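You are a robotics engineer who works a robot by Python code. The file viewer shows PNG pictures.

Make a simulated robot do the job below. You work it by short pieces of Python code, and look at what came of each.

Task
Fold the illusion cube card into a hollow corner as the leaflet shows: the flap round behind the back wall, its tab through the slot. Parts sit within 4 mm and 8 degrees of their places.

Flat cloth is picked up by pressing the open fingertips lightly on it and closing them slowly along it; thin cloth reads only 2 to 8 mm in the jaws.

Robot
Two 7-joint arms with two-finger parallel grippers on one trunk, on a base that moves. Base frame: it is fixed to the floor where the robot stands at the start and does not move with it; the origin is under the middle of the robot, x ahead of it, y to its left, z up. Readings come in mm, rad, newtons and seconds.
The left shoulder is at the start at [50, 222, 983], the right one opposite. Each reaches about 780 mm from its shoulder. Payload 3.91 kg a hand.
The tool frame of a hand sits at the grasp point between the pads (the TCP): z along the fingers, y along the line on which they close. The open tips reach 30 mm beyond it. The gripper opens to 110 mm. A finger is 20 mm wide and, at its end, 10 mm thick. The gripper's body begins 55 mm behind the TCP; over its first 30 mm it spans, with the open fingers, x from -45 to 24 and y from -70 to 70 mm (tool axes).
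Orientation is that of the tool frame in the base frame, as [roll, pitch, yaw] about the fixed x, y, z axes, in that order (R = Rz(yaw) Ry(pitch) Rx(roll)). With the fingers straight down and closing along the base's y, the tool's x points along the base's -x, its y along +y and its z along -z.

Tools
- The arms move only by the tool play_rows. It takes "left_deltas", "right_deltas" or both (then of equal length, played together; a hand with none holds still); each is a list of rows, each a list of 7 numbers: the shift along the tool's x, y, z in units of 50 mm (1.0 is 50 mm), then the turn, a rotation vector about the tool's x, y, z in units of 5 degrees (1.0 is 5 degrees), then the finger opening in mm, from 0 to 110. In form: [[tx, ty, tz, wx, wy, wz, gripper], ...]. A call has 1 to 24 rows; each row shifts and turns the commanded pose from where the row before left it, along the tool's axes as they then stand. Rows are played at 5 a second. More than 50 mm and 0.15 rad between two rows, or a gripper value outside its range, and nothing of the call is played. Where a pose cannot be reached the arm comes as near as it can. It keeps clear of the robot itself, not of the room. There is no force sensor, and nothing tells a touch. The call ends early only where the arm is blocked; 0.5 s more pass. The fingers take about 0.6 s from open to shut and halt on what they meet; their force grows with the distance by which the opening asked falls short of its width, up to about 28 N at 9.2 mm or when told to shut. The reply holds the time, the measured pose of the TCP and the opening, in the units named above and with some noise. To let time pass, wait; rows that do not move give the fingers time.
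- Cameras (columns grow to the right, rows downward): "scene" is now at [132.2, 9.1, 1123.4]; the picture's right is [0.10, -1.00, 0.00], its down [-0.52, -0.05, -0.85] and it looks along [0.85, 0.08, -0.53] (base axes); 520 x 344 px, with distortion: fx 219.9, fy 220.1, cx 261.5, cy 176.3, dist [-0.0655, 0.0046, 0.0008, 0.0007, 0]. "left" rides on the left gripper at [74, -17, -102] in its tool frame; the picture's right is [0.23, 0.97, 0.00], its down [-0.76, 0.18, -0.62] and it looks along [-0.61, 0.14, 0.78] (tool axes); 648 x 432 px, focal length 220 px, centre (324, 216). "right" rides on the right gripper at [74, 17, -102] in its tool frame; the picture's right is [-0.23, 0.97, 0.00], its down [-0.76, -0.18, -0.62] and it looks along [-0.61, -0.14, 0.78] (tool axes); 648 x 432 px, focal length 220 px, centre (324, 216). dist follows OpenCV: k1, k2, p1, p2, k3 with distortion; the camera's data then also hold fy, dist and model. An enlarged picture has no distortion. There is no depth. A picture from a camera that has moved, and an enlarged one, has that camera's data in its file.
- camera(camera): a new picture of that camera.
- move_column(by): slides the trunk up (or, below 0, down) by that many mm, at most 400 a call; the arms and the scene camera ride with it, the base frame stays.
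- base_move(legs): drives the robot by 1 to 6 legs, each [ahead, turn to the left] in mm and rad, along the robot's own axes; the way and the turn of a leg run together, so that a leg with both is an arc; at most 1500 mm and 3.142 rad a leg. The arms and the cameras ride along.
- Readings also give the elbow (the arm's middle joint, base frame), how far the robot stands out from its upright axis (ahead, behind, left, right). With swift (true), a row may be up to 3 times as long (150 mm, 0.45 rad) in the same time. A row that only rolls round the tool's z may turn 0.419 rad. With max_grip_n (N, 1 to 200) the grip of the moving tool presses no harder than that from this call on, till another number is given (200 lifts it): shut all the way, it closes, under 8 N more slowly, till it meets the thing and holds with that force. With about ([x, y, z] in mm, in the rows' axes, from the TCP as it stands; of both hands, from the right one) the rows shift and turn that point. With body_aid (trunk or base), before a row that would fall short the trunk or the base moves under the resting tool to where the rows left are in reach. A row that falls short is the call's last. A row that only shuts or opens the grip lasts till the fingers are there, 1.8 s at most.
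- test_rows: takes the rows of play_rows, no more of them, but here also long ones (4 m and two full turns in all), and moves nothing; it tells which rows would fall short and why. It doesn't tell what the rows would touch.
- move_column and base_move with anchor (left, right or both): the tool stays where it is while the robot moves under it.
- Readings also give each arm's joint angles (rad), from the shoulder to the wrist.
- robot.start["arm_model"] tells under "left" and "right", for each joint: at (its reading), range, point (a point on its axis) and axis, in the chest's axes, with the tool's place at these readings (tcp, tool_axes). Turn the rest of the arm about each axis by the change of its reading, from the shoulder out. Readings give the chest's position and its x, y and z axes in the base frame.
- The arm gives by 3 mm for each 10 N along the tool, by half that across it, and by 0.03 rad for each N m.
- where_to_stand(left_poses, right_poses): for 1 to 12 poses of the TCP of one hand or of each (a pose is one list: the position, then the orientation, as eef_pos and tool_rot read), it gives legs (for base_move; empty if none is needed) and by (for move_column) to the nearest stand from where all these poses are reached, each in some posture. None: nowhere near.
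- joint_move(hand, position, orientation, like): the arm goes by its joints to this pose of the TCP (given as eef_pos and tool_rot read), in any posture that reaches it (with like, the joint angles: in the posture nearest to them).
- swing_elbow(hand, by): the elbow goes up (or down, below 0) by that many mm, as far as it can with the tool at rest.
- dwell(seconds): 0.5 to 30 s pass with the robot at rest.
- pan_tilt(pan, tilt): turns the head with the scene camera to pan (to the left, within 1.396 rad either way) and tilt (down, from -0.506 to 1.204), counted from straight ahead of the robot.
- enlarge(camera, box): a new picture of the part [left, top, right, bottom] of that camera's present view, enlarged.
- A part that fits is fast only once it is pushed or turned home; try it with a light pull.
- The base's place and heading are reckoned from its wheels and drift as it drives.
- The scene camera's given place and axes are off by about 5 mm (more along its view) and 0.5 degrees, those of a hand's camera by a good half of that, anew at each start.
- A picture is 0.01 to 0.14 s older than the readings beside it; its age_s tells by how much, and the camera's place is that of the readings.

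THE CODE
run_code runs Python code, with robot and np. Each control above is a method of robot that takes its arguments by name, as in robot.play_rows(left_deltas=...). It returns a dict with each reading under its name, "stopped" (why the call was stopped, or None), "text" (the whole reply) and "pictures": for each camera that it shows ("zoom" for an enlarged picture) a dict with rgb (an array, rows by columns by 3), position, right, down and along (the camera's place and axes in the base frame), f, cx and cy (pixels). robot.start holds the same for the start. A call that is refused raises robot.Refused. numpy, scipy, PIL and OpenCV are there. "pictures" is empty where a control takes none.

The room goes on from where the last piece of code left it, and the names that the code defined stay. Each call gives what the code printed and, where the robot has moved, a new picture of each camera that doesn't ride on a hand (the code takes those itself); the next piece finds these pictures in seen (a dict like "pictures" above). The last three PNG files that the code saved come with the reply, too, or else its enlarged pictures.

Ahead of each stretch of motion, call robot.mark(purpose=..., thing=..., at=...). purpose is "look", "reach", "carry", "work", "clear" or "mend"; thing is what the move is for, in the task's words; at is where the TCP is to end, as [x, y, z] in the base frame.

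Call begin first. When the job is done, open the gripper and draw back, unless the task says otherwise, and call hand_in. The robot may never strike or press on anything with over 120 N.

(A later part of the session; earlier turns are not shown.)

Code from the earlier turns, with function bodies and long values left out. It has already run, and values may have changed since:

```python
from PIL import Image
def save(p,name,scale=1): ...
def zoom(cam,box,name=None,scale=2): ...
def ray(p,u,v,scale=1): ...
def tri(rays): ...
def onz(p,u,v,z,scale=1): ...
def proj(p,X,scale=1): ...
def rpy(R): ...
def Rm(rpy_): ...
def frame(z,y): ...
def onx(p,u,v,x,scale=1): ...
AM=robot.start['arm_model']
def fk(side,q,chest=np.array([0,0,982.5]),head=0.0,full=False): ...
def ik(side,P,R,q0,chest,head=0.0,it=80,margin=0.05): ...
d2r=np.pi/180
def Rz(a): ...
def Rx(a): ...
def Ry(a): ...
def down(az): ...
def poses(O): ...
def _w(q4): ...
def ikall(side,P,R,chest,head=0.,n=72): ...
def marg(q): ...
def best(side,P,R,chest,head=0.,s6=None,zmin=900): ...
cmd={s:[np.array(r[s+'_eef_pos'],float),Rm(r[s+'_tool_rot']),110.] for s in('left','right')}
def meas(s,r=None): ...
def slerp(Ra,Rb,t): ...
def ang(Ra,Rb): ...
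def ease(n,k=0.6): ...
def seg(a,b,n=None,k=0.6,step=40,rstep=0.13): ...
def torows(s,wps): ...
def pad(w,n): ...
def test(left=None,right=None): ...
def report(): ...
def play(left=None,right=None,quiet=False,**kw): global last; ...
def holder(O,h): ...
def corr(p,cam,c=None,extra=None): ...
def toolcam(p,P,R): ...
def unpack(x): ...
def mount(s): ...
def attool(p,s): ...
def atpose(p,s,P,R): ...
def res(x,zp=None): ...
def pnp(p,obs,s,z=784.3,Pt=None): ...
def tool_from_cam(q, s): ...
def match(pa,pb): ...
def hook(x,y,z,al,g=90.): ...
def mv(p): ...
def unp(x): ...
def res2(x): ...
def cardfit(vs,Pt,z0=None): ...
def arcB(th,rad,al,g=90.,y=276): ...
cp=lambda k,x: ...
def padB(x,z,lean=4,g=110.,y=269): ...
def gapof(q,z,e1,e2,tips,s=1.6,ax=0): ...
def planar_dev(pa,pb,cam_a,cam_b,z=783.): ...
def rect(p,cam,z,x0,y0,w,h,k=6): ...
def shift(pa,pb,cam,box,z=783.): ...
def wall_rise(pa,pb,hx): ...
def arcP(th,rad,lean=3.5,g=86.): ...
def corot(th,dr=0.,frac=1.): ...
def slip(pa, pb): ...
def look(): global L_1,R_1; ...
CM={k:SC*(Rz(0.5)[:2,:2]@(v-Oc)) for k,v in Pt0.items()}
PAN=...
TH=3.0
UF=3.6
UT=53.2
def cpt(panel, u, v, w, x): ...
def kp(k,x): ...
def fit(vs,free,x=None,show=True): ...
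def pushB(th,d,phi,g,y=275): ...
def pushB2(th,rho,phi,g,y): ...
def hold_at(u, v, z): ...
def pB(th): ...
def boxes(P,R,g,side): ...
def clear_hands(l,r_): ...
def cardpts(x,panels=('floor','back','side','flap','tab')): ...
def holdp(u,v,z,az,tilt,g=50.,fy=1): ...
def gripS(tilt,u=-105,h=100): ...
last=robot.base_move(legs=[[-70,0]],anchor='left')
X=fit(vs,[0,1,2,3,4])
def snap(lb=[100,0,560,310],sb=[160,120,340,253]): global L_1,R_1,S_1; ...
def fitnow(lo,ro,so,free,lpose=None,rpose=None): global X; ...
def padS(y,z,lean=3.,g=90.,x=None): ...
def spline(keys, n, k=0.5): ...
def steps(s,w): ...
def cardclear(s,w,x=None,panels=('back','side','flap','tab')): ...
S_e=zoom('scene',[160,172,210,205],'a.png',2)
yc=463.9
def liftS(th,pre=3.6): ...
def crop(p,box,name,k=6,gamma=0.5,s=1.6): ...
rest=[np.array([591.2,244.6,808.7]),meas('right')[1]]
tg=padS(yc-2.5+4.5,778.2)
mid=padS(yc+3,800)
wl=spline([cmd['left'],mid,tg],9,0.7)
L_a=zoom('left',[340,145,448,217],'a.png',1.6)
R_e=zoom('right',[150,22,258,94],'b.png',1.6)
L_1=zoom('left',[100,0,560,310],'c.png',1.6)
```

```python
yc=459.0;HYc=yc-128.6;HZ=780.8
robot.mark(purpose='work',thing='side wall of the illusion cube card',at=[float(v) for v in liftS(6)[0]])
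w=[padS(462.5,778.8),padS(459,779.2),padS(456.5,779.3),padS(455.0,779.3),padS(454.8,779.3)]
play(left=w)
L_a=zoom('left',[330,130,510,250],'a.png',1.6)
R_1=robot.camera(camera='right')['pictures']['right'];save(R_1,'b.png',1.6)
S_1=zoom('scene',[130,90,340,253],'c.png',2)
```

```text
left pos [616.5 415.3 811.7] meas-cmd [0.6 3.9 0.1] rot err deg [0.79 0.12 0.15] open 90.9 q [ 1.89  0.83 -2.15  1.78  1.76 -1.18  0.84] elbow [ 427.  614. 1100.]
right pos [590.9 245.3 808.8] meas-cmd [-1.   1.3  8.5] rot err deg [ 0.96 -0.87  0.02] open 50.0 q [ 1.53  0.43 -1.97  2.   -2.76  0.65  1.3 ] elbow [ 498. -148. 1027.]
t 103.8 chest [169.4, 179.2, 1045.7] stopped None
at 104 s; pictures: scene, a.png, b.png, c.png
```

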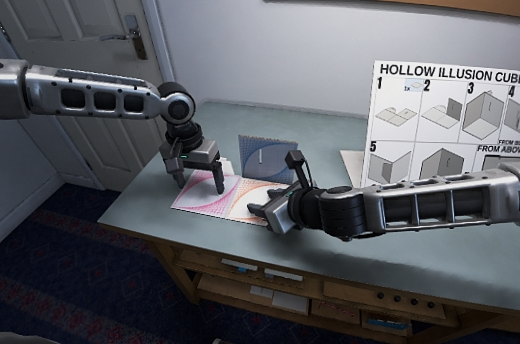

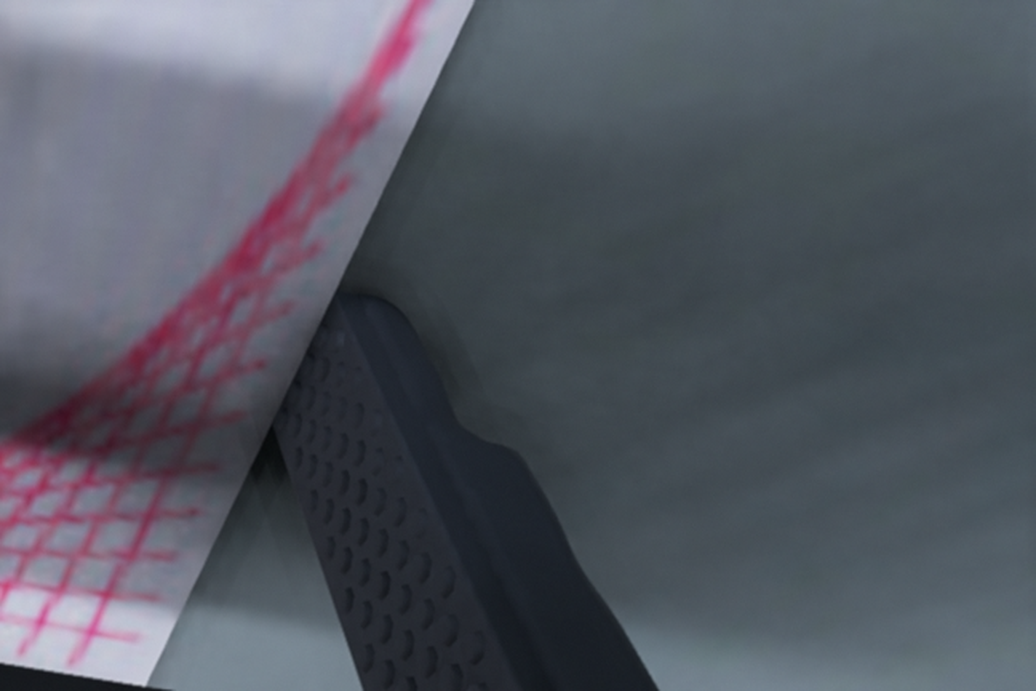

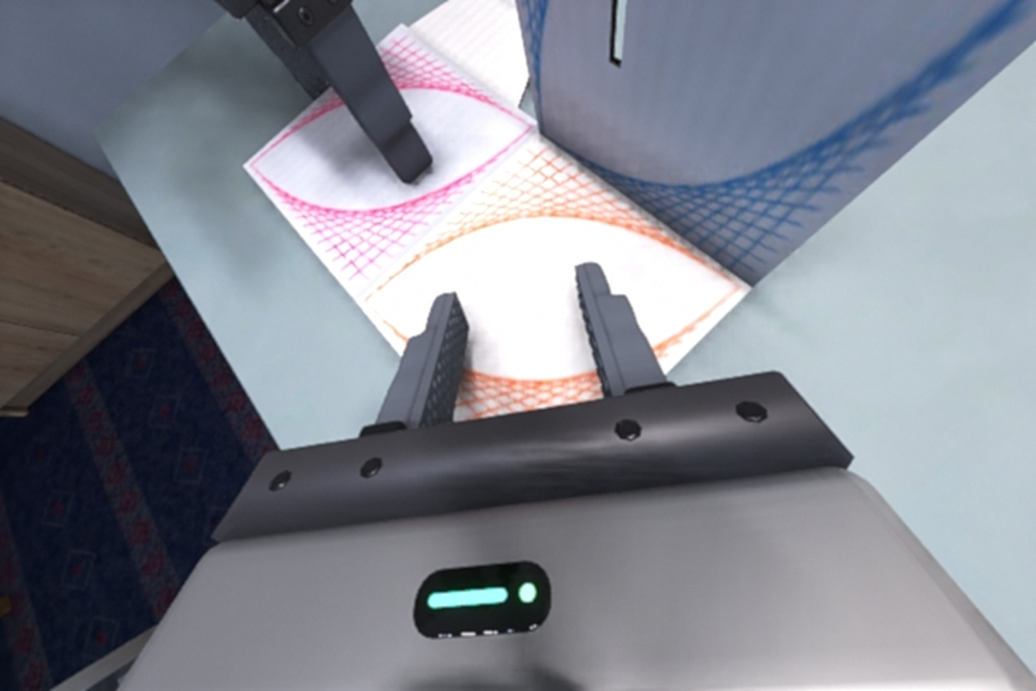

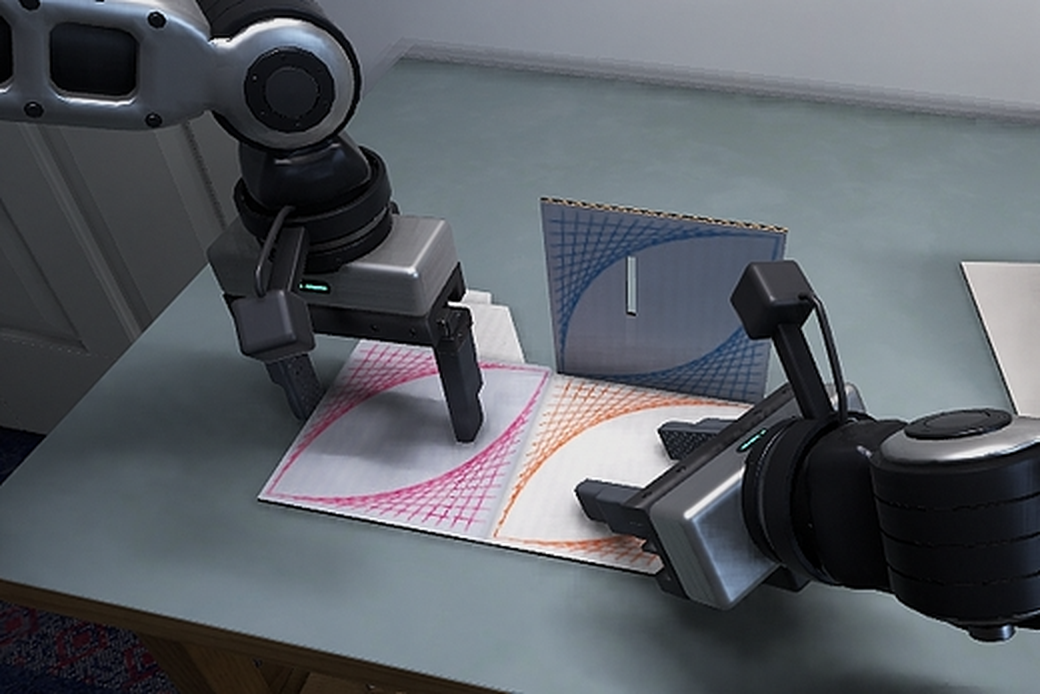

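```python
w=[liftS(t) for t in (0.6,1.5,3,4.5,5.6,6)]
print(steps('left',w),w[0][0]-cmd['left'][0])
play(left=w)
L_a=zoom('left',[330,130,510,250],'a.png',1.6)
R_1=robot.camera(camera='right')['pictures']['right'];save(R_1,'b.png',1.6)
S_1=zoom('scene',[130,90,340,253],'c.png',2)
```

```text
(np.float64(2.5), np.float64(0.026)) [ 0.         -0.49078988  0.85314051]
left pos [615.3 410.2 818.3] meas-cmd [-0.6  4.1 -1.7] rot err deg [ 0.41 -0.11 -0.03] open 90.5 q [ 1.92  0.77 -2.16  1.79  1.72 -1.24  0.92] elbow [ 438.  596. 1112.]
right pos [591.  245.  808.8] meas-cmd [-0.9  1.   8.5] rot err deg [ 0.96 -0.87  0.02] open 50.0 q [ 1.53  0.43 -1.97  2.   -2.76  0.65  1.3 ] elbow [ 501. -147. 1025.]
t 105.3 chest [169.5, 179.1, 1045.7] stopped None
at 105 s; pictures: scene, a.png, b.png, c.png
```

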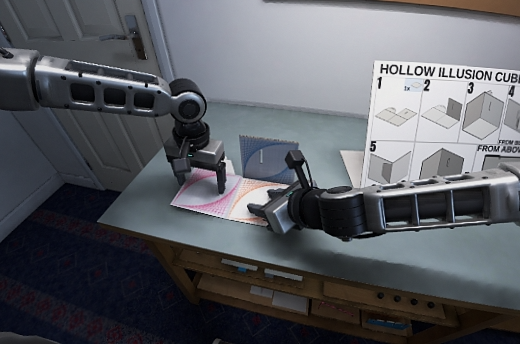

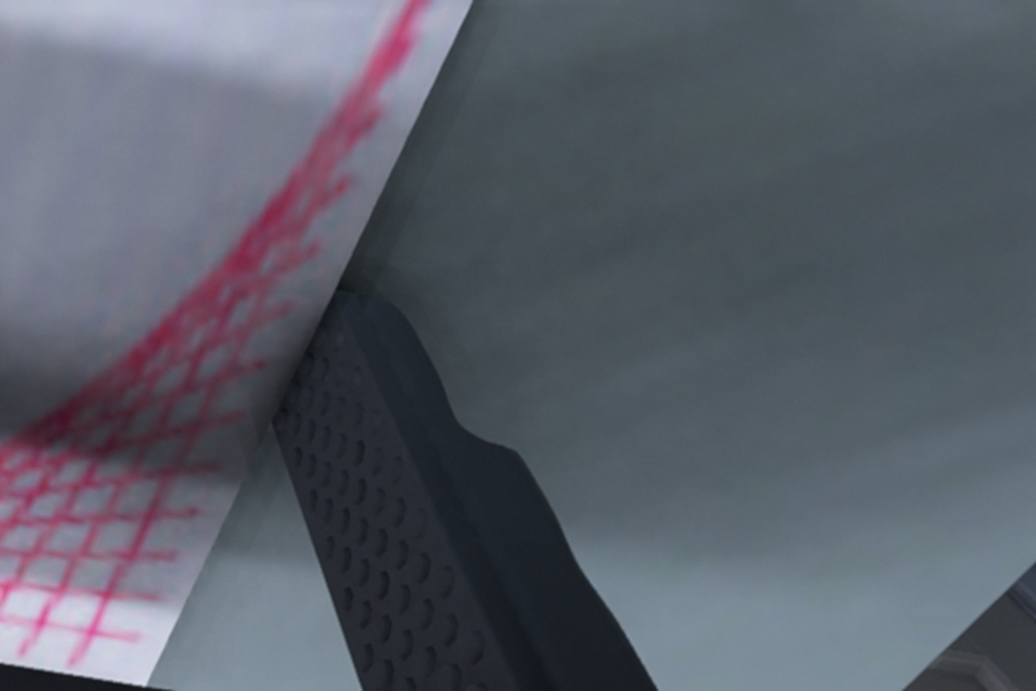

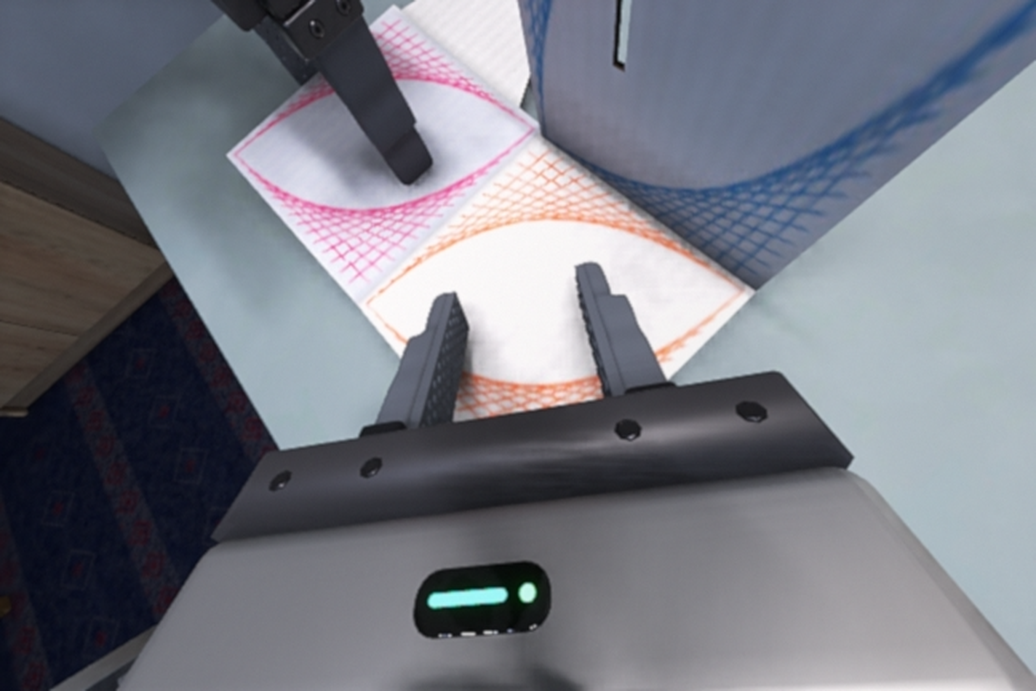

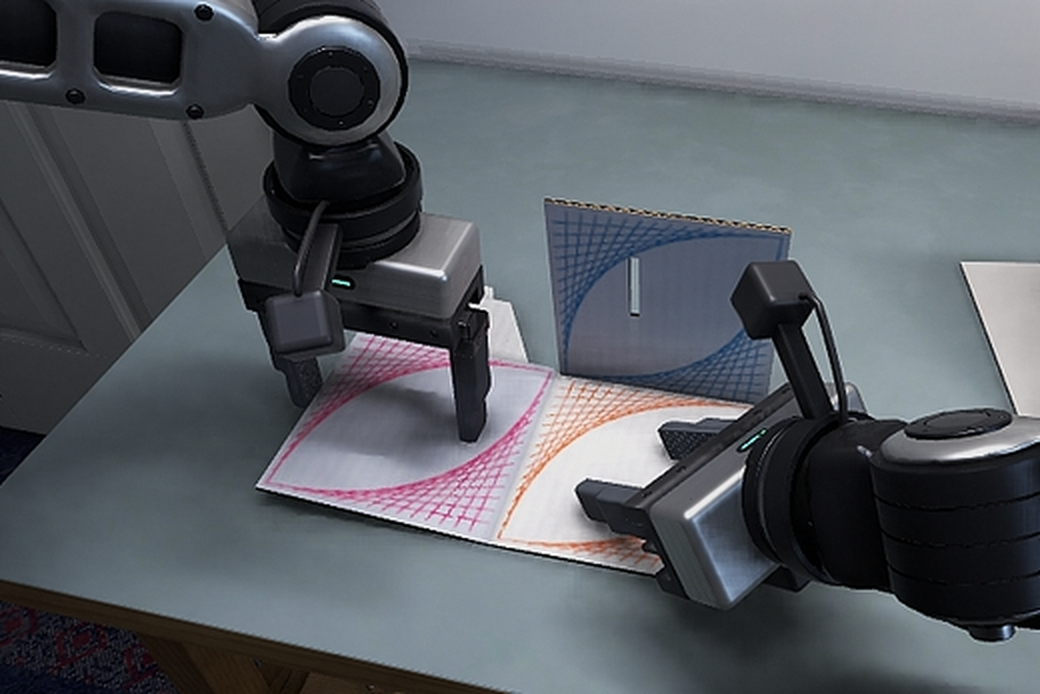

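```python
X[1]-=2.0
ths=[7,9,12,15,18,21,24,27,30,33,36,38.5,40]
w=[liftS(t) for t in ths]
print(steps('left',w))
rr=[rest[0],rest[1],50.]
print([int(clear_hands(p,rr)) for p in w])
print(cardclear('left',w,panels=('back',)))
test(left=w)
```

```text
(np.float64(5.9), np.float64(0.052))
[64, 63, 61, 59, 57, 55, 53, 51, 48, 39, 35, 35, 34]
[40, 37, 32, 27, 21, 16, 14, 14, 14, 14, 13, 13, 14]
13 rows: every row is in reach
at 105 s; pictures: scene
```

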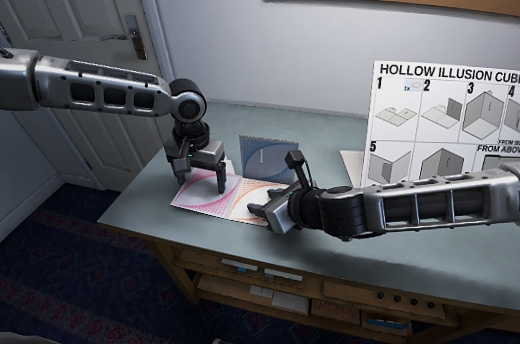

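```python
robot.mark(purpose='work',thing='side wall of the illusion cube card',at=[float(v) for v in w[-1][0]])
play(left=w)
snap([100,0,560,310],[130,90,340,253])
```

```text
left pos [617.6 367.4 864.5] meas-cmd [1.7 2.2 2. ] rot err deg [0.26 0.17 0.09] open 91.1 q [ 1.99  0.36 -2.2   1.68  1.72 -1.59  1.16] elbow [ 487.  496. 1154.]
right pos [591.  245.1 808.7] meas-cmd [-0.9  1.1  8.4] rot err deg [ 0.96 -0.86  0.25] open 50.0 q [ 1.53  0.43 -1.97  2.   -2.76  0.65  1.3 ] elbow [ 501. -147. 1025.]
t 108.3 chest [169.9, 178.7, 1046.3] stopped None
at 108 s; pictures: scene, a.png, b.png, c.png
```

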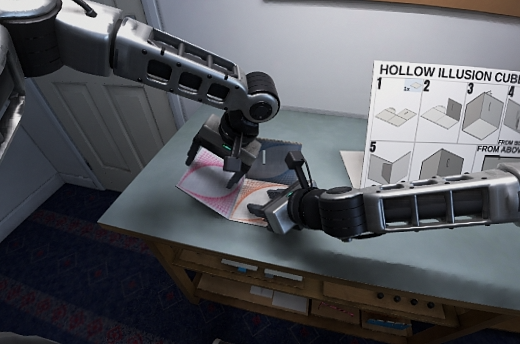

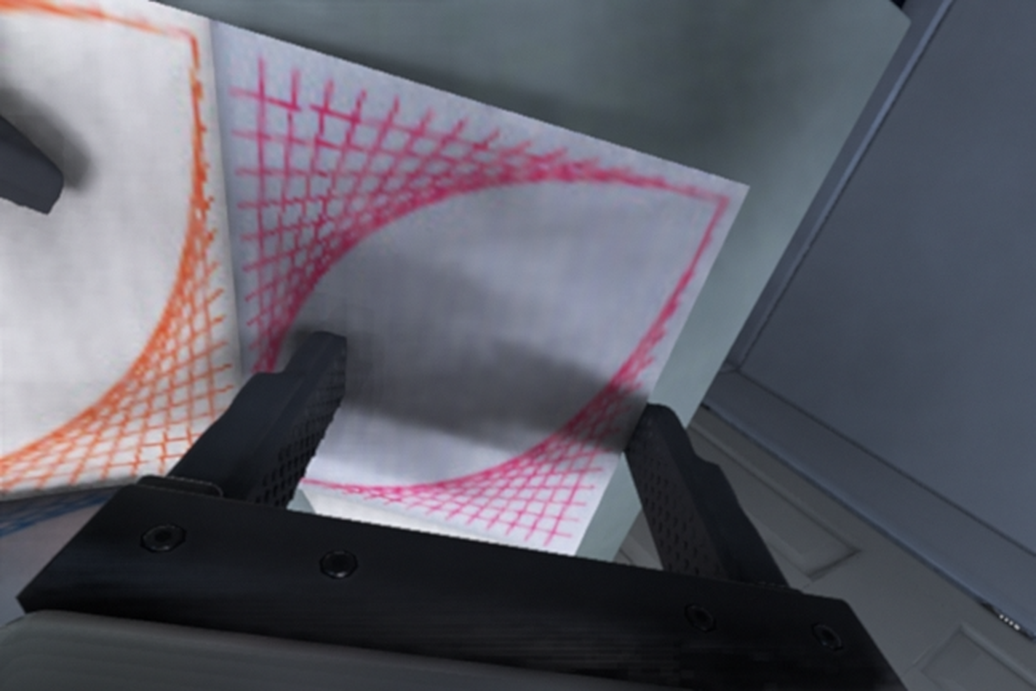

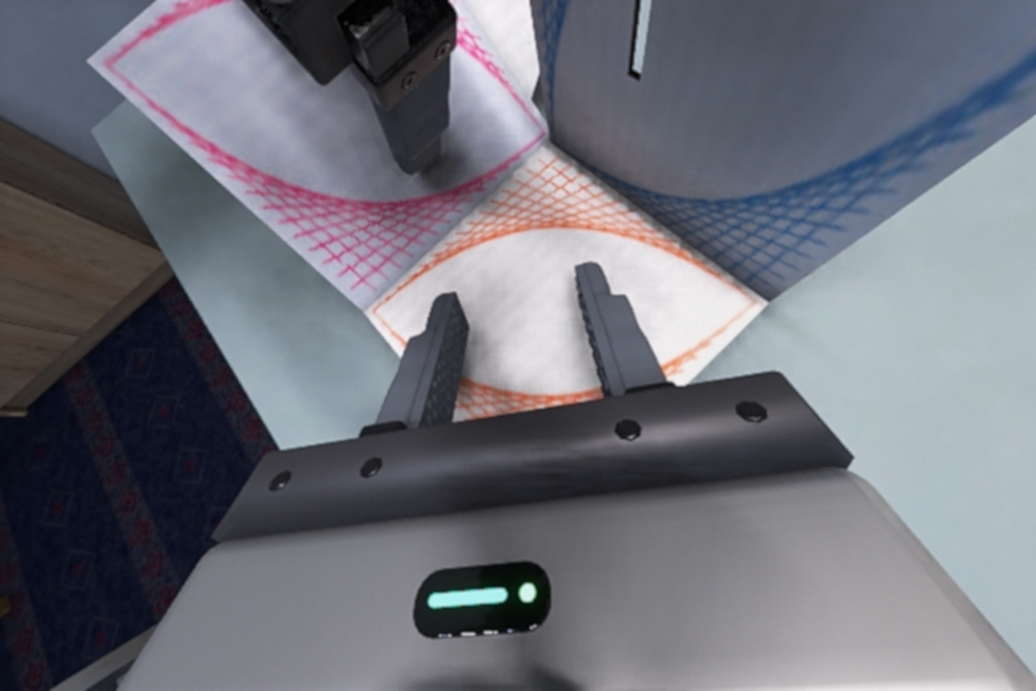

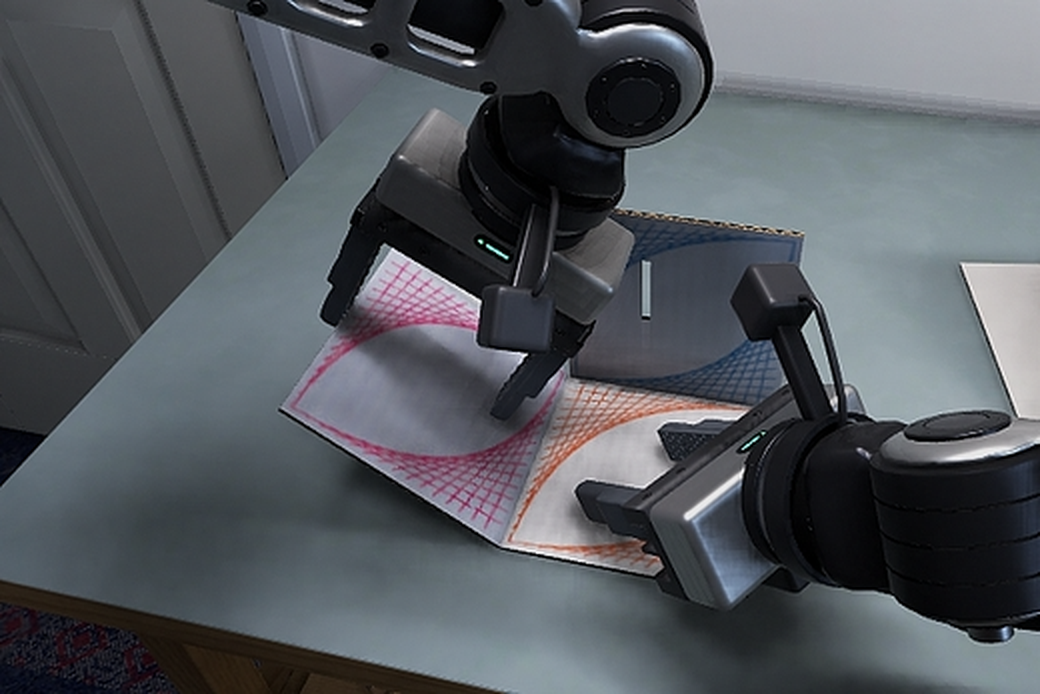

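```python
print(CM,PAN,UF,UT,TH)
x=X.copy();x[5]=38;x[1]-=5
for nm,p,s in(('left',corr(atpose(L_1,'left',*cmd['left'][:2]),'left'),1.6),('right',corr(atpose(R_1,'right',*rest),'right'),1.6),('scene',corr(S_1,'scene'),2)):
    print(nm,{k:tuple(np.round(proj(p,[kp(k,x)],s)[0]).astype(int).tolist()) for k in ('sNL','sFL','sFR','bFL','bFR','bNL','fNR','slnL','slnR')})
```

```text
{'bFL': array([129.12785388,  -0.94060511]), 'bFR': array([ 129.00999875, -128.16506001]), 'bNL': array([ 0.9838665 , -1.27450591]), 'fNR': array([-129.42521807, -128.08393316]), 'feL': array([ 52.98028205, 111.46334813]), 'feR': array([53.06398637, 48.29939917]), 'frL': array([  4.44522363, 122.64810963]), 'frR': array([ 3.35512343, 20.38313597]), 'hb': array([  -0.57532011, -127.88603606]), 'hs': array([-128.63677468,   -0.30177482]), 'sFL': array([  3.72763992, 129.33516656]), 'sFR': array([3.33345953, 4.50178471]), 'sNL': array([-129.14612467,  129.10686382]), 'slfL': array([ 99.85412867, -46.16713042]), 'slfR': array([ 99.87021287, -50.96685172]), 'slnL': array([ 58.73131355, -46.26951163]), 'slnR': array([ 58.93002525, -50.92233145]), 'teL': array([63.94434425, 95.81873829]), 'teR': array([63.84061645, 63.87545007]), 'trL': array([53.26384707, 99.37335395]), 'trR': array([53.27437802, 59.87769712])} {'b': 'back', 'sl': 'back', 'sN': 'side', 'sF': 'side', 'fr': 'side', 'fe': 'flap', 'tr': 'flap', 'te': 'tab', 'fN': 'floor', 'hb': 'floor', 'hs': 'floor'} 3.6 53.2 3.0
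left {'sNL': (757, 200), 'sFL': (578, 563), 'sFR': (274, 483), 'bFL': (380, 806), 'bFR': (-937, 1515), 'bNL': (261, 467), 'fNR': (-1406, -421), 'slnL': (123, 625), 'slnR': (101, 632)}
right {'sNL': (88, 63), 'sFL': (351, -167), 'sFR': (548, 126), 'bFL': (460, -455), 'bFR': (1737, -460), 'bNL': (545, 143), 'fNR': (537, 521), 'slnL': (622, 71), 'slnR': (633, 77)}
scene {'sNL': (280, 408), 'sFL': (393, 245), 'sFR': (564, 367), 'bFL': (553, 202), 'bFR': (799, 233), 'bNL': (567, 379), 'fNR': (745, 589), 'slnL': (638, 318), 'slnR': (646, 318)}
at 108 s; pictures: none, as the robot has not moved
```

```python
X[5]=38;X[1]-=5
fitnow({'sNL':(749,186)},{'sNL':(88,62),'hs':(365,311),'hb':(768,301),'slnL':(629,73)},{'sNL':(279,409),'hs':(502,545),'bFR':(803,233)},[0,1,3,5])
```

```text
x [675.39 318.29 783.68  -0.46  89.96  37.61   0.     0.     2.57] rms 0.64 view shifts [[0.6, 0.9, 0.2], [-0.3, 1.0, 0.5], [0.8, 0.6, 1.3]]
at 108 s; pictures: none, as the robot has not moved
```

```python
def C(u,v,h,x=None):
    x=X if x is None else x
    return Rz(x[3])@np.array([u,v,0.])+np.array([x[0],x[1],781.1+h])
def pushS(th,d,phi,g,u,back=0.,out=0.):
    c,s=np.cos(th*d2r),np.sin(th*d2r)
    E=np.array([129*c+0.5*s,129*s-0.5*c]);t=E-d*np.array([np.sin(phi*d2r),np.cos(phi*d2r)])
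    R=Rz(X[3])@Rx(-phi)@Ry(back)@down(180)
    return [C(u,t[0]+out,t[1])-R@np.array([0,g/2,30]),R,g]
def gripR(tilt,u=-110,h=95,g=40.,off=0.,v=-1.0):
    R=Rz(X[3])@Ry(-tilt)@down(0);return [C(u,v,h)-R[:,2]*off,R,g]
def pS(th): return pushS(th,np.interp(th,[14,50,86],[15,24,38]),np.interp(th,[14,70],[12,0]),np.interp(th,[14,30,60],[90,70,30]),np.interp(th,[25,70],[-60,-34]),np.interp(th,[40,80],[0,12]))
ths=[14,20,28,36,44,52,60,68,76,82,86]
w=[pS(t) for t in ths]
print([int(clear_hands(p,rr)) for p in w]);print(cardclear('left',w,panels=('back',)))
Lg=pushS(90,38,0,3,-34,12)
for tilt in (40,50,60,70):
  for u,h in((-110,95),(-115,80),(-112,105)):
    G=gripR(tilt,u,h);print(tilt,u,h,int(clear_hands(Lg,G)),G[0].round(0))
```

```text
[62, 68, 75, 82, 89, 94, 91, 81, 70, 60, 53]
[53, 53, 51, 47, 43, 40, 33, 19, 15, 14, 14]
40 -110 95 1 [565. 318. 876.]
40 -115 80 7 [560. 318. 861.]
40 -112 105 1 [563. 318. 886.]
50 -110 95 13 [565. 318. 876.]
50 -115 80 24 [560. 318. 861.]
50 -112 105 16 [563. 318. 886.]
60 -110 95 36 [565. 318. 876.]
60 -115 80 45 [560. 318. 861.]
60 -112 105 38 [563. 318. 886.]
70 -110 95 35 [565. 318. 876.]
70 -115 80 42 [560. 318. 861.]
70 -112 105 39 [563. 318. 886.]
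at 108 s; pictures: none, as the robot has not moved
```

```python
ch=np.array(last['chest position']);qr=np.array(last['right_joint angles']);ql=np.array(last['left_joint angles'])
print(np.round(AM['right']['range'],2))
for tilt in (45,50,55,60,70):
    for off in (0,45):
        G=gripR(tilt,-112,100,off=off);q,e1,e2=ik('right',G[0],G[1],qr,ch);print(tilt,off,q.round(2),round(e1,1),round(e2,3))
q=ql
for p in w+[Lg]:
    q,e1,e2=ik('left',p[0],p[1],q,ch);print(q.round(2),round(e1,1))
```

```text
[[-1.15  2.97]
 [-0.4   2.57]
 [-2.57  2.57]
 [ 0.03  2.51]
 [-2.86  2.86]
 [-2.01  2.01]
 [-3.    3.  ]]
45 0 [ 1.64 -0.23 -1.72  1.68 -2.26  1.69  1.94] 0.0 0.0
45 45 [ 1.79 -0.27 -1.69  1.76 -2.1   1.71  2.03] 0.0 0.0
50 0 [ 1.65 -0.25 -1.76  1.71 -2.32  1.71  1.99] 0.0 0.0
50 45 [ 1.79 -0.3  -1.73  1.79 -2.17  1.75  2.09] 0.0 0.0
55 0 [ 1.66 -0.28 -1.81  1.72 -2.38  1.74  2.04] 0.0 0.0
55 45 [ 1.79 -0.33 -1.78  1.8  -2.24  1.79  2.14] 0.0 0.0
60 0 [ 1.67 -0.31 -1.86  1.73 -2.44  1.76  2.09] 0.0 0.0
60 45 [ 1.76 -0.35 -1.81  1.81 -2.33  1.85  2.17] 2.4 0.005
70 0 [ 1.65 -0.35 -1.95  1.73 -2.59  1.85  2.15] 1.5 0.003
70 45 [ 1.67 -0.35 -1.89  1.81 -2.53  1.96  2.19] 21.5 0.038
[ 1.86  0.93 -2.04  1.78  1.86 -1.17  0.74] 0.0
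[ 1.87  0.92 -2.01  1.79  1.84 -1.21  0.76] 0.0
[ 1.88  0.9  -1.98  1.78  1.84 -1.26  0.79] 0.0
[ 1.89  0.87 -1.96  1.76  1.84 -1.31  0.81] 0.0
[ 1.9   0.82 -1.93  1.72  1.85 -1.36  0.82] 0.0
[ 1.9   0.75 -1.92  1.65  1.89 -1.43  0.82] 0.0
[ 1.89  0.68 -1.91  1.58  1.92 -1.48  0.81] 0.0
[ 1.89  0.6  -1.91  1.49  1.96 -1.53  0.82] 0.0
[ 1.87  0.53 -1.9   1.42  2.   -1.57  0.82] 0.0
[ 1.86  0.48 -1.9   1.39  2.02 -1.58  0.83] 0.0
[ 1.86  0.46 -1.89  1.38  2.02 -1.58  0.84] 0.0
[ 1.86  0.47 -1.89  1.38  2.02 -1.58  0.83] 0.0
at 108 s; pictures: none, as the robot has not moved
```

```python
def tipS(r,th,phi,g=90.,u=-60):
    R=Rz(X[3])@Rx(-phi)@down(180);return [C(u,r*np.cos(th*d2r),r*np.sin(th*d2r))-R@np.array([0,g/2,30]),R,g]
keys=[cmd['left'],tipS(134,37,-27),tipS(138,24,-8),pushS(13,16,12,90,-60,out=7)]
w=spline(keys,12)
print(steps('left',w));print([int(clear_hands(p,rr)) for p in w]);print(cardclear('left',w,panels=('back',)))
xx=X.copy();xx[5]=16;print(cardclear('left',w,xx,panels=('side',)))
t=test(left=w)
if 'every row' in t['text']:
    robot.mark(purpose='reach',thing='underside of the side wall',at=[float(v) for v in w[-1][0]])
    play(left=w);snap([100,0,560,310],[130,90,340,253])
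```

```text
(np.float64(6.5), np.float64(0.08))
[40, 44, 52, 62, 64, 66, 67, 68, 68, 68, 68, 68]
[12, 13, 16, 23, 31, 38, 41, 44, 48, 52, 55, 58]
[25, 28, 29, 30, 28, 21, 15, 8, 6, 7, 9, 11]
12 rows: every row is in reach
left pos [616.3 411.9 833.2] meas-cmd [0.2 1.4 0.5] rot err deg [-0.01  0.4  -0.03] open 89.5 q [ 1.87  0.94 -2.06  1.77  1.87 -1.16  0.71] elbow [ 404.  630. 1094.]
right pos [591.  245.  808.8] meas-cmd [-0.9  1.   8.5] rot err deg [ 0.9  -0.86  0.09] open 50.0 q [ 1.53  0.43 -1.97  2.   -2.76  0.65  1.3 ] elbow [ 501. -147. 1025.]
t 111.0 chest [170.0, 178.5, 1046.3] stopped None
at 111 s; pictures: scene, a.png, b.png, c.png
```

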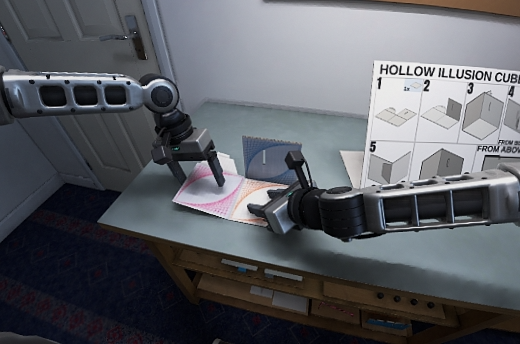

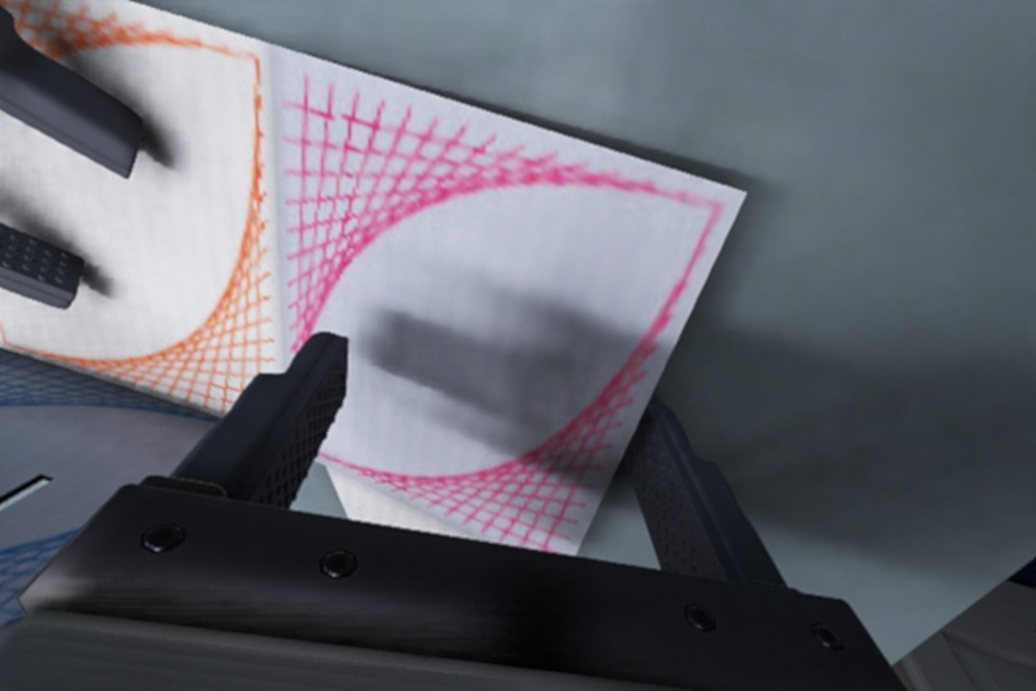

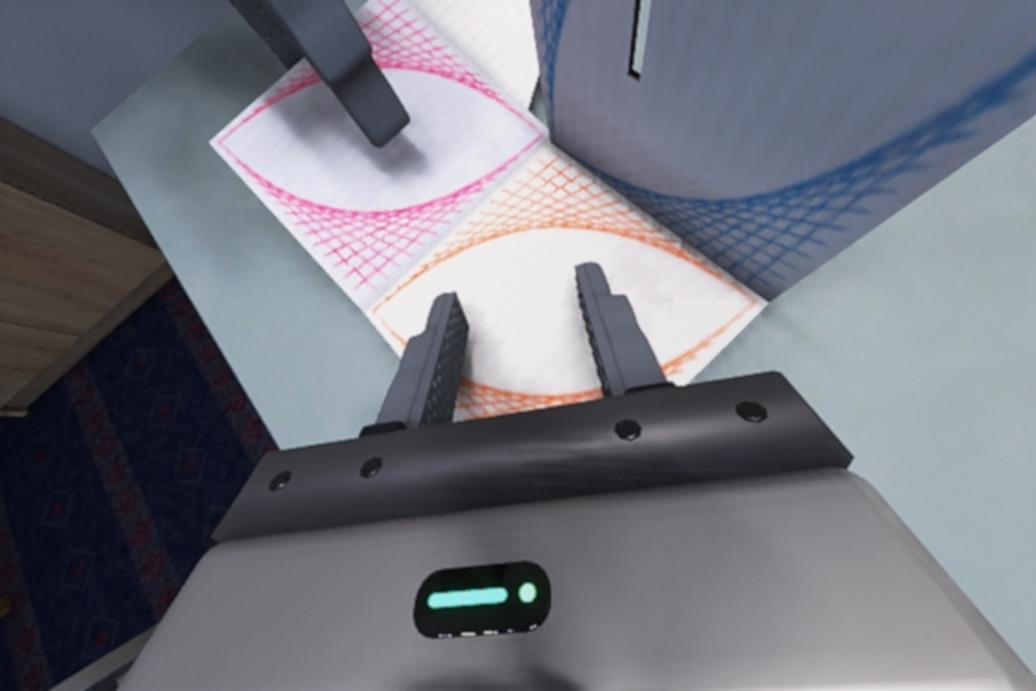

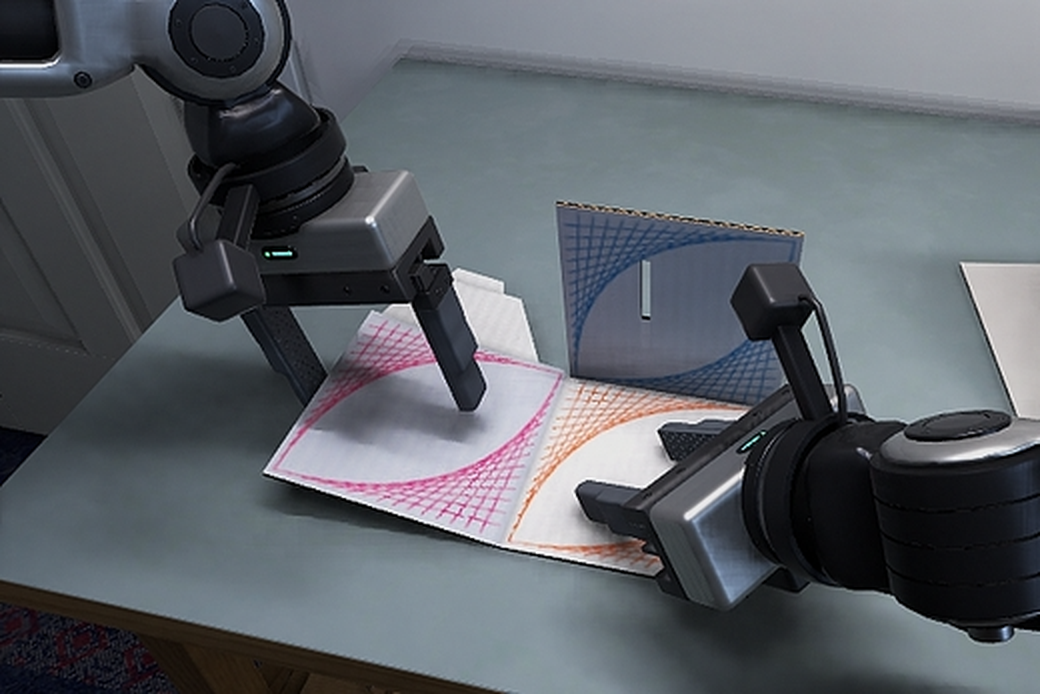

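```python
X[5]=14
fitnow({'sNL':(747,192)},{'sNL':(209,143),'hs':(365,311),'hb':(768,301),'slnL':(629,73)},{'sNL':(263,471),'sFL':(374,311),'hs':(502,545),'bFR':(803,233),'bFL':(556,203)},[0,1,3,5])
ths=[14,16,20,25,31,37,43,49,55,61,67,72,77,81,84,86]
w=[pushS(13.5,15.5,12,90,-60,out=3)]+[pS(t) for t in ths]
print(steps('left',w));print([int(clear_hands(p,rr)) for p in w]);print(cardclear('left',w,panels=('back',)))
for t,p in zip(ths,w[1:]):
    xx=X.copy();xx[5]=t;P,R,g=p;inner=P+R@np.array([0,-g/2,30]);n=Rx(t)@np.array([0,0,1.]);print(t,round(g),round((inner-cpt('side',0,0,0,xx))@n,1),end=' | ')
t=test(left=w)
```

```text
x [675.87 319.03 783.68  -0.53  89.96  11.32   0.     0.     2.57] rms 0.51 view shifts [[-0.2, 0.3, 0.3], [-0.5, 0.4, 0.4], [0.3, 0.5, 1.0]]
(np.float64(13.3), np.float64(0.039))
[66, 63, 65, 69, 73, 78, 84, 89, 93, 96, 91, 83, 76, 69, 63, 58, 54]
[55, 53, 53, 53, 53, 49, 46, 43, 41, 38, 31, 20, 16, 15, 14, 14, 14]
14 90 22.8 | 16 88 23.5 | 20 82 24.7 | 25 76 25.4 | 31 69 25.3 | 37 61 23.9 | 43 53 21.6 | 49 45 18.4 | 55 37 14.1 | 61 30 10.5 | 67 30 12.7 | 72 30 15.1 | 77 30 18.1 | 81 30 20.6 | 84 30 22.6 | 86 30 23.9 | 17 rows: every row is in reach
at 111 s; pictures: scene
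```

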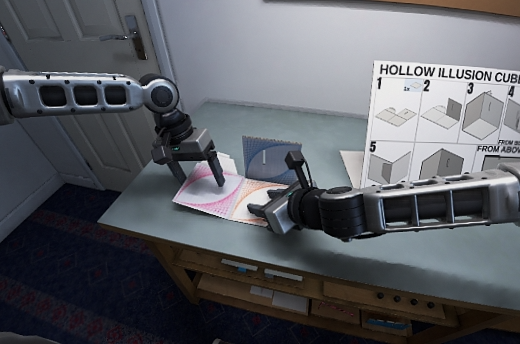

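```python
def pS(th): return pushS(th,np.interp(th,[11,20,50,86],[12,12.5,23,38]),np.interp(th,[20,70],[12,0]),np.interp(th,[14,30,62],[90,70,30]),np.interp(th,[25,70],[-60,-34]),np.interp(th,[40,80],[0,12]))
ths=[11.6,13,16,20,25,31,37,43,49,55,61,67,72,77,81,84,86]
w=[pushS(11.3,12,12,90,-60,out=2.5)]+[pS(t) for t in ths]
print(steps('left',w))
robot.mark(purpose='work',thing='side wall of the illusion cube card',at=[float(v) for v in w[-1][0]])
play(left=w);snap([100,0,560,310],[130,70,340,233])
```

```text
(np.float64(12.7), np.float64(0.04))
left pos [648.5 315.1 901.9] meas-cmd [0.4 1.3 0.8] rot err deg [-0.03  0.03 -0.07] open 29.9 q [ 1.92  0.44 -1.99  1.37  2.1  -1.53  0.8 ] elbow [ 482.  512. 1135.]
right pos [591.1 244.9 808.8] meas-cmd [-0.8  0.9  8.5] rot err deg [ 0.9  -0.86  0.09] open 50.0 q [ 1.53  0.43 -1.97  2.01 -2.76  0.65  1.3 ] elbow [ 500. -148. 1026.]
t 115.0 chest [169.4, 179.3, 1043.7] stopped None
at 115 s; pictures: scene, a.png, b.png, c.png
```

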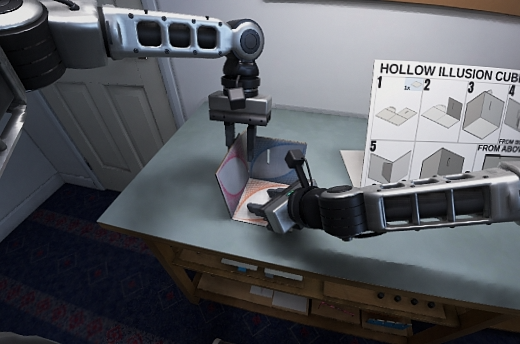

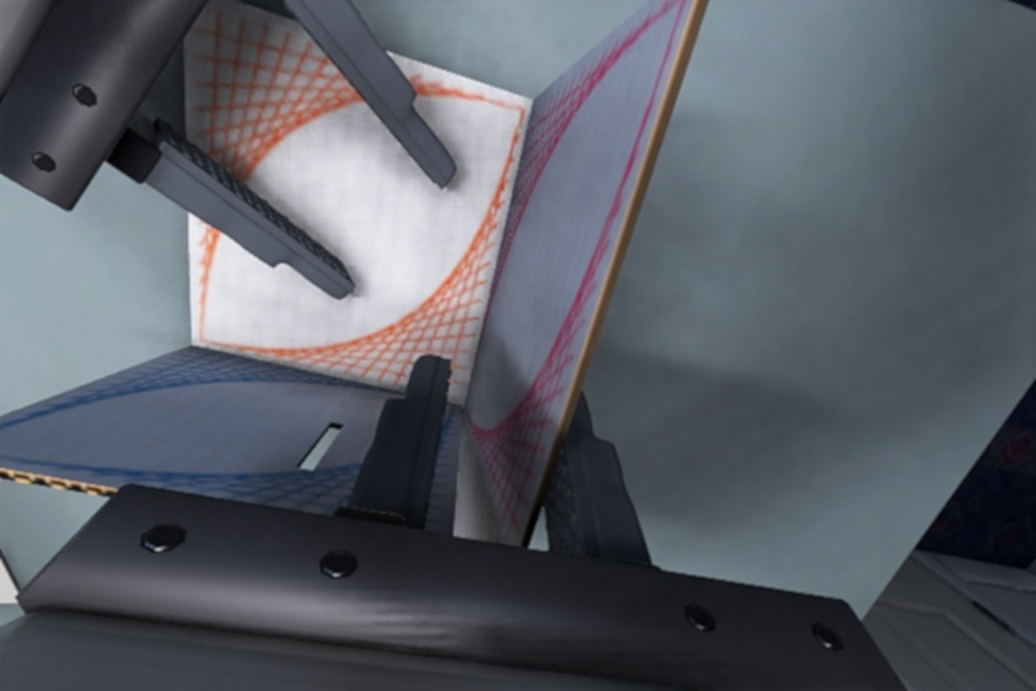

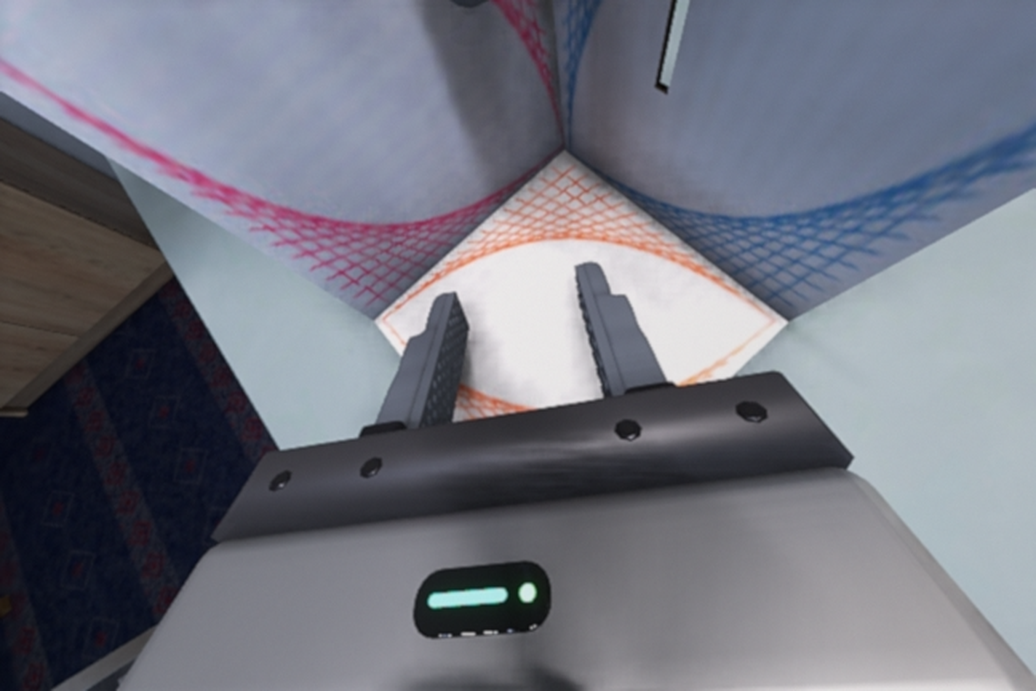

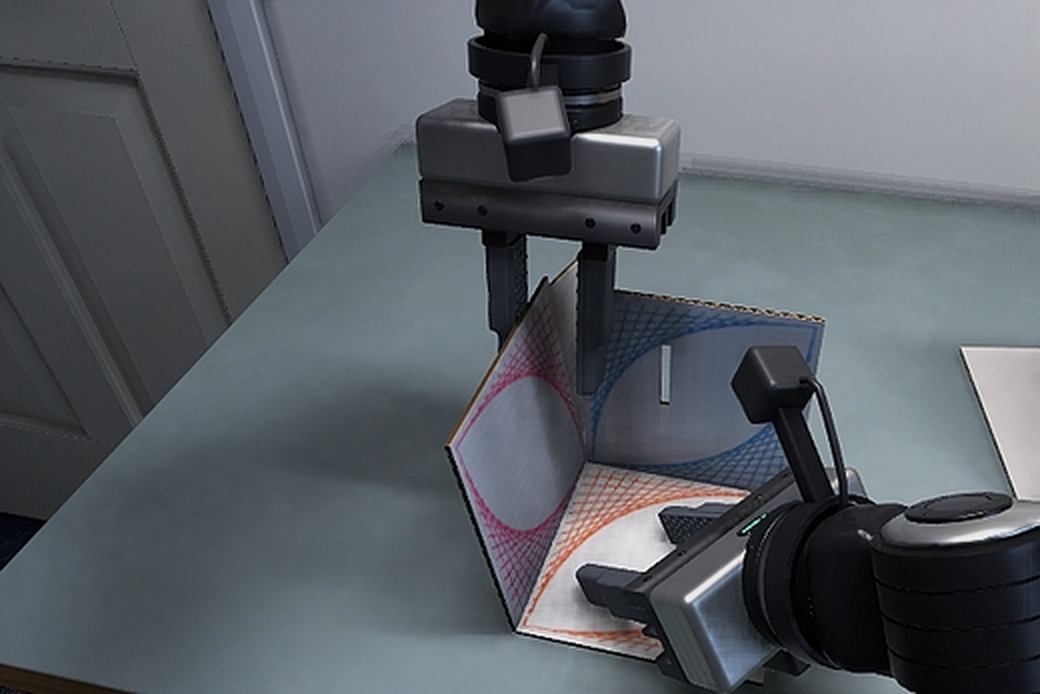

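```python
CM['hbi']=np.array([-2.6,-128.0]);CM['hsi']=np.array([-129.0,-2.3])
X[5]=81;X[1]-=10
def showproj(keys,x=None,lp=None,rp=None):
    x=X if x is None else x
    for nm,p,s in(('left',corr(atpose(L_1,'left',*(lp or cmd['left'][:2])),'left'),1.6),('right',corr(atpose(R_1,'right',*(rp or rest)),'right'),1.6),('scene',corr(S_1,'scene'),2)):
        print(nm,{k:tuple(np.round(proj(p,[kp(k,x)],s)[0]).astype(int).tolist()) for k in keys})
fitnow({'hbi':(192,345),'hsi':(532,99)},{'hbi':(788,321),'hsi':(375,320),'slnL':(657,87)},{'sNL':(452,447),'sFL':(549,278),'bFR':(824,323),'hsi':(516,628)},[0,1,3,4,5])
showproj(['hbi','hsi','slnL','slnR','slfL','slfR','sNL','sFL','bFL','bFR'])
zoom('left',[260,150,460,283],'a.png',1.6);
```

```text
x [678.1  308.72 783.68  -2.02  89.59  82.11   0.     0.     2.57] rms 0.54 view shifts [[-0.2, -0.0, 0.5], [-0.4, 0.3, 0.6], [0.6, -0.5, 0.6]]
left {'hbi': (192, 344), 'hsi': (531, 101), 'slnL': (345, 428), 'slnR': (333, 425), 'slfL': (314, 476), 'slfR': (298, 473), 'sNL': (708, -42), 'sFL': (506, 583), 'bFL': (454, 559), 'bFR': (-92, 462)}
right {'hbi': (785, 323), 'hsi': (376, 322), 'slnL': (654, 89), 'slnR': (665, 96), 'slfL': (692, -105), 'slfR': (712, -97), 'sNL': (-113, 19), 'sFL': (483, -474), 'bFL': (519, -464), 'bFR': (2146, -440)}
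scene {'hbi': (794, 499), 'hsi': (521, 628), 'slnL': (661, 404), 'slnR': (669, 405), 'slfL': (662, 345), 'slfR': (671, 346), 'sNL': (455, 445), 'sFL': (552, 278), 'bFL': (578, 286), 'bFR': (825, 321)}
at 115 s; pictures: a.png
```

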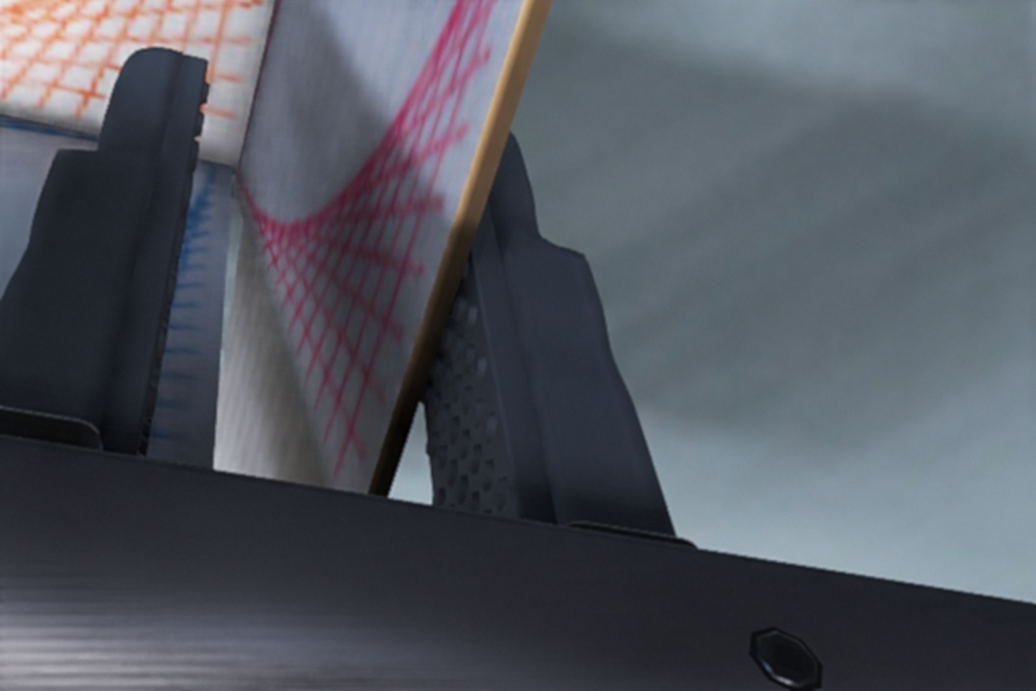

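```python
def gripL(th,g,u=-34,h=120,back=12):
    R=Rz(X[3])@Rx(th-90)@Ry(back)@down(180);c,s=np.cos(th*d2r),np.sin(th*d2r)
    return [C(u,h*c-1.07*s,h*s+1.07*c),R,g]
G=gripL(88.6,0,u=-30.5)
print(G[0]-cmd['left'][0])
a=cmd['left'];w=[[a[0]+(G[0]-a[0])*t,slerp(a[1],G[1],t),g] for t,g in((.2,25),(.5,19),(.8,13),(1,8),(1,3),(1,0))]
xx=X.copy();print(cardclear('left',w,panels=('back',)),[int(clear_hands(p,rr)) for p in w])
robot.mark(purpose='work',thing='side wall of the illusion cube card',at=[float(v) for v in w[-1][0]])
play(left=w);snap([100,0,560,310],[130,70,340,233])
```

```text
[-0.36778477 -2.12901943 -0.00499106]
[17, 17, 18, 18, 18, 18] [54, 53, 53, 53, 53, 53]
left pos [648.6 312.2 899.7] meas-cmd [ 0.9  0.5 -1.4] rot err deg [0.31 0.08 0.15] open 2.1 q [ 1.92  0.44 -1.98  1.37  2.1  -1.53  0.78] elbow [ 486.  515. 1126.]
right pos [591.1 245.  808.8] meas-cmd [-0.8  1.   8.5] rot err deg [ 0.9  -0.86  0.09] open 50.0 q [ 1.53  0.43 -1.97  2.01 -2.76  0.65  1.3 ] elbow [ 500. -148. 1026.]
t 117.6 chest [169.4, 179.4, 1043.7] stopped None
at 118 s; pictures: scene, a.png, b.png, c.png
```

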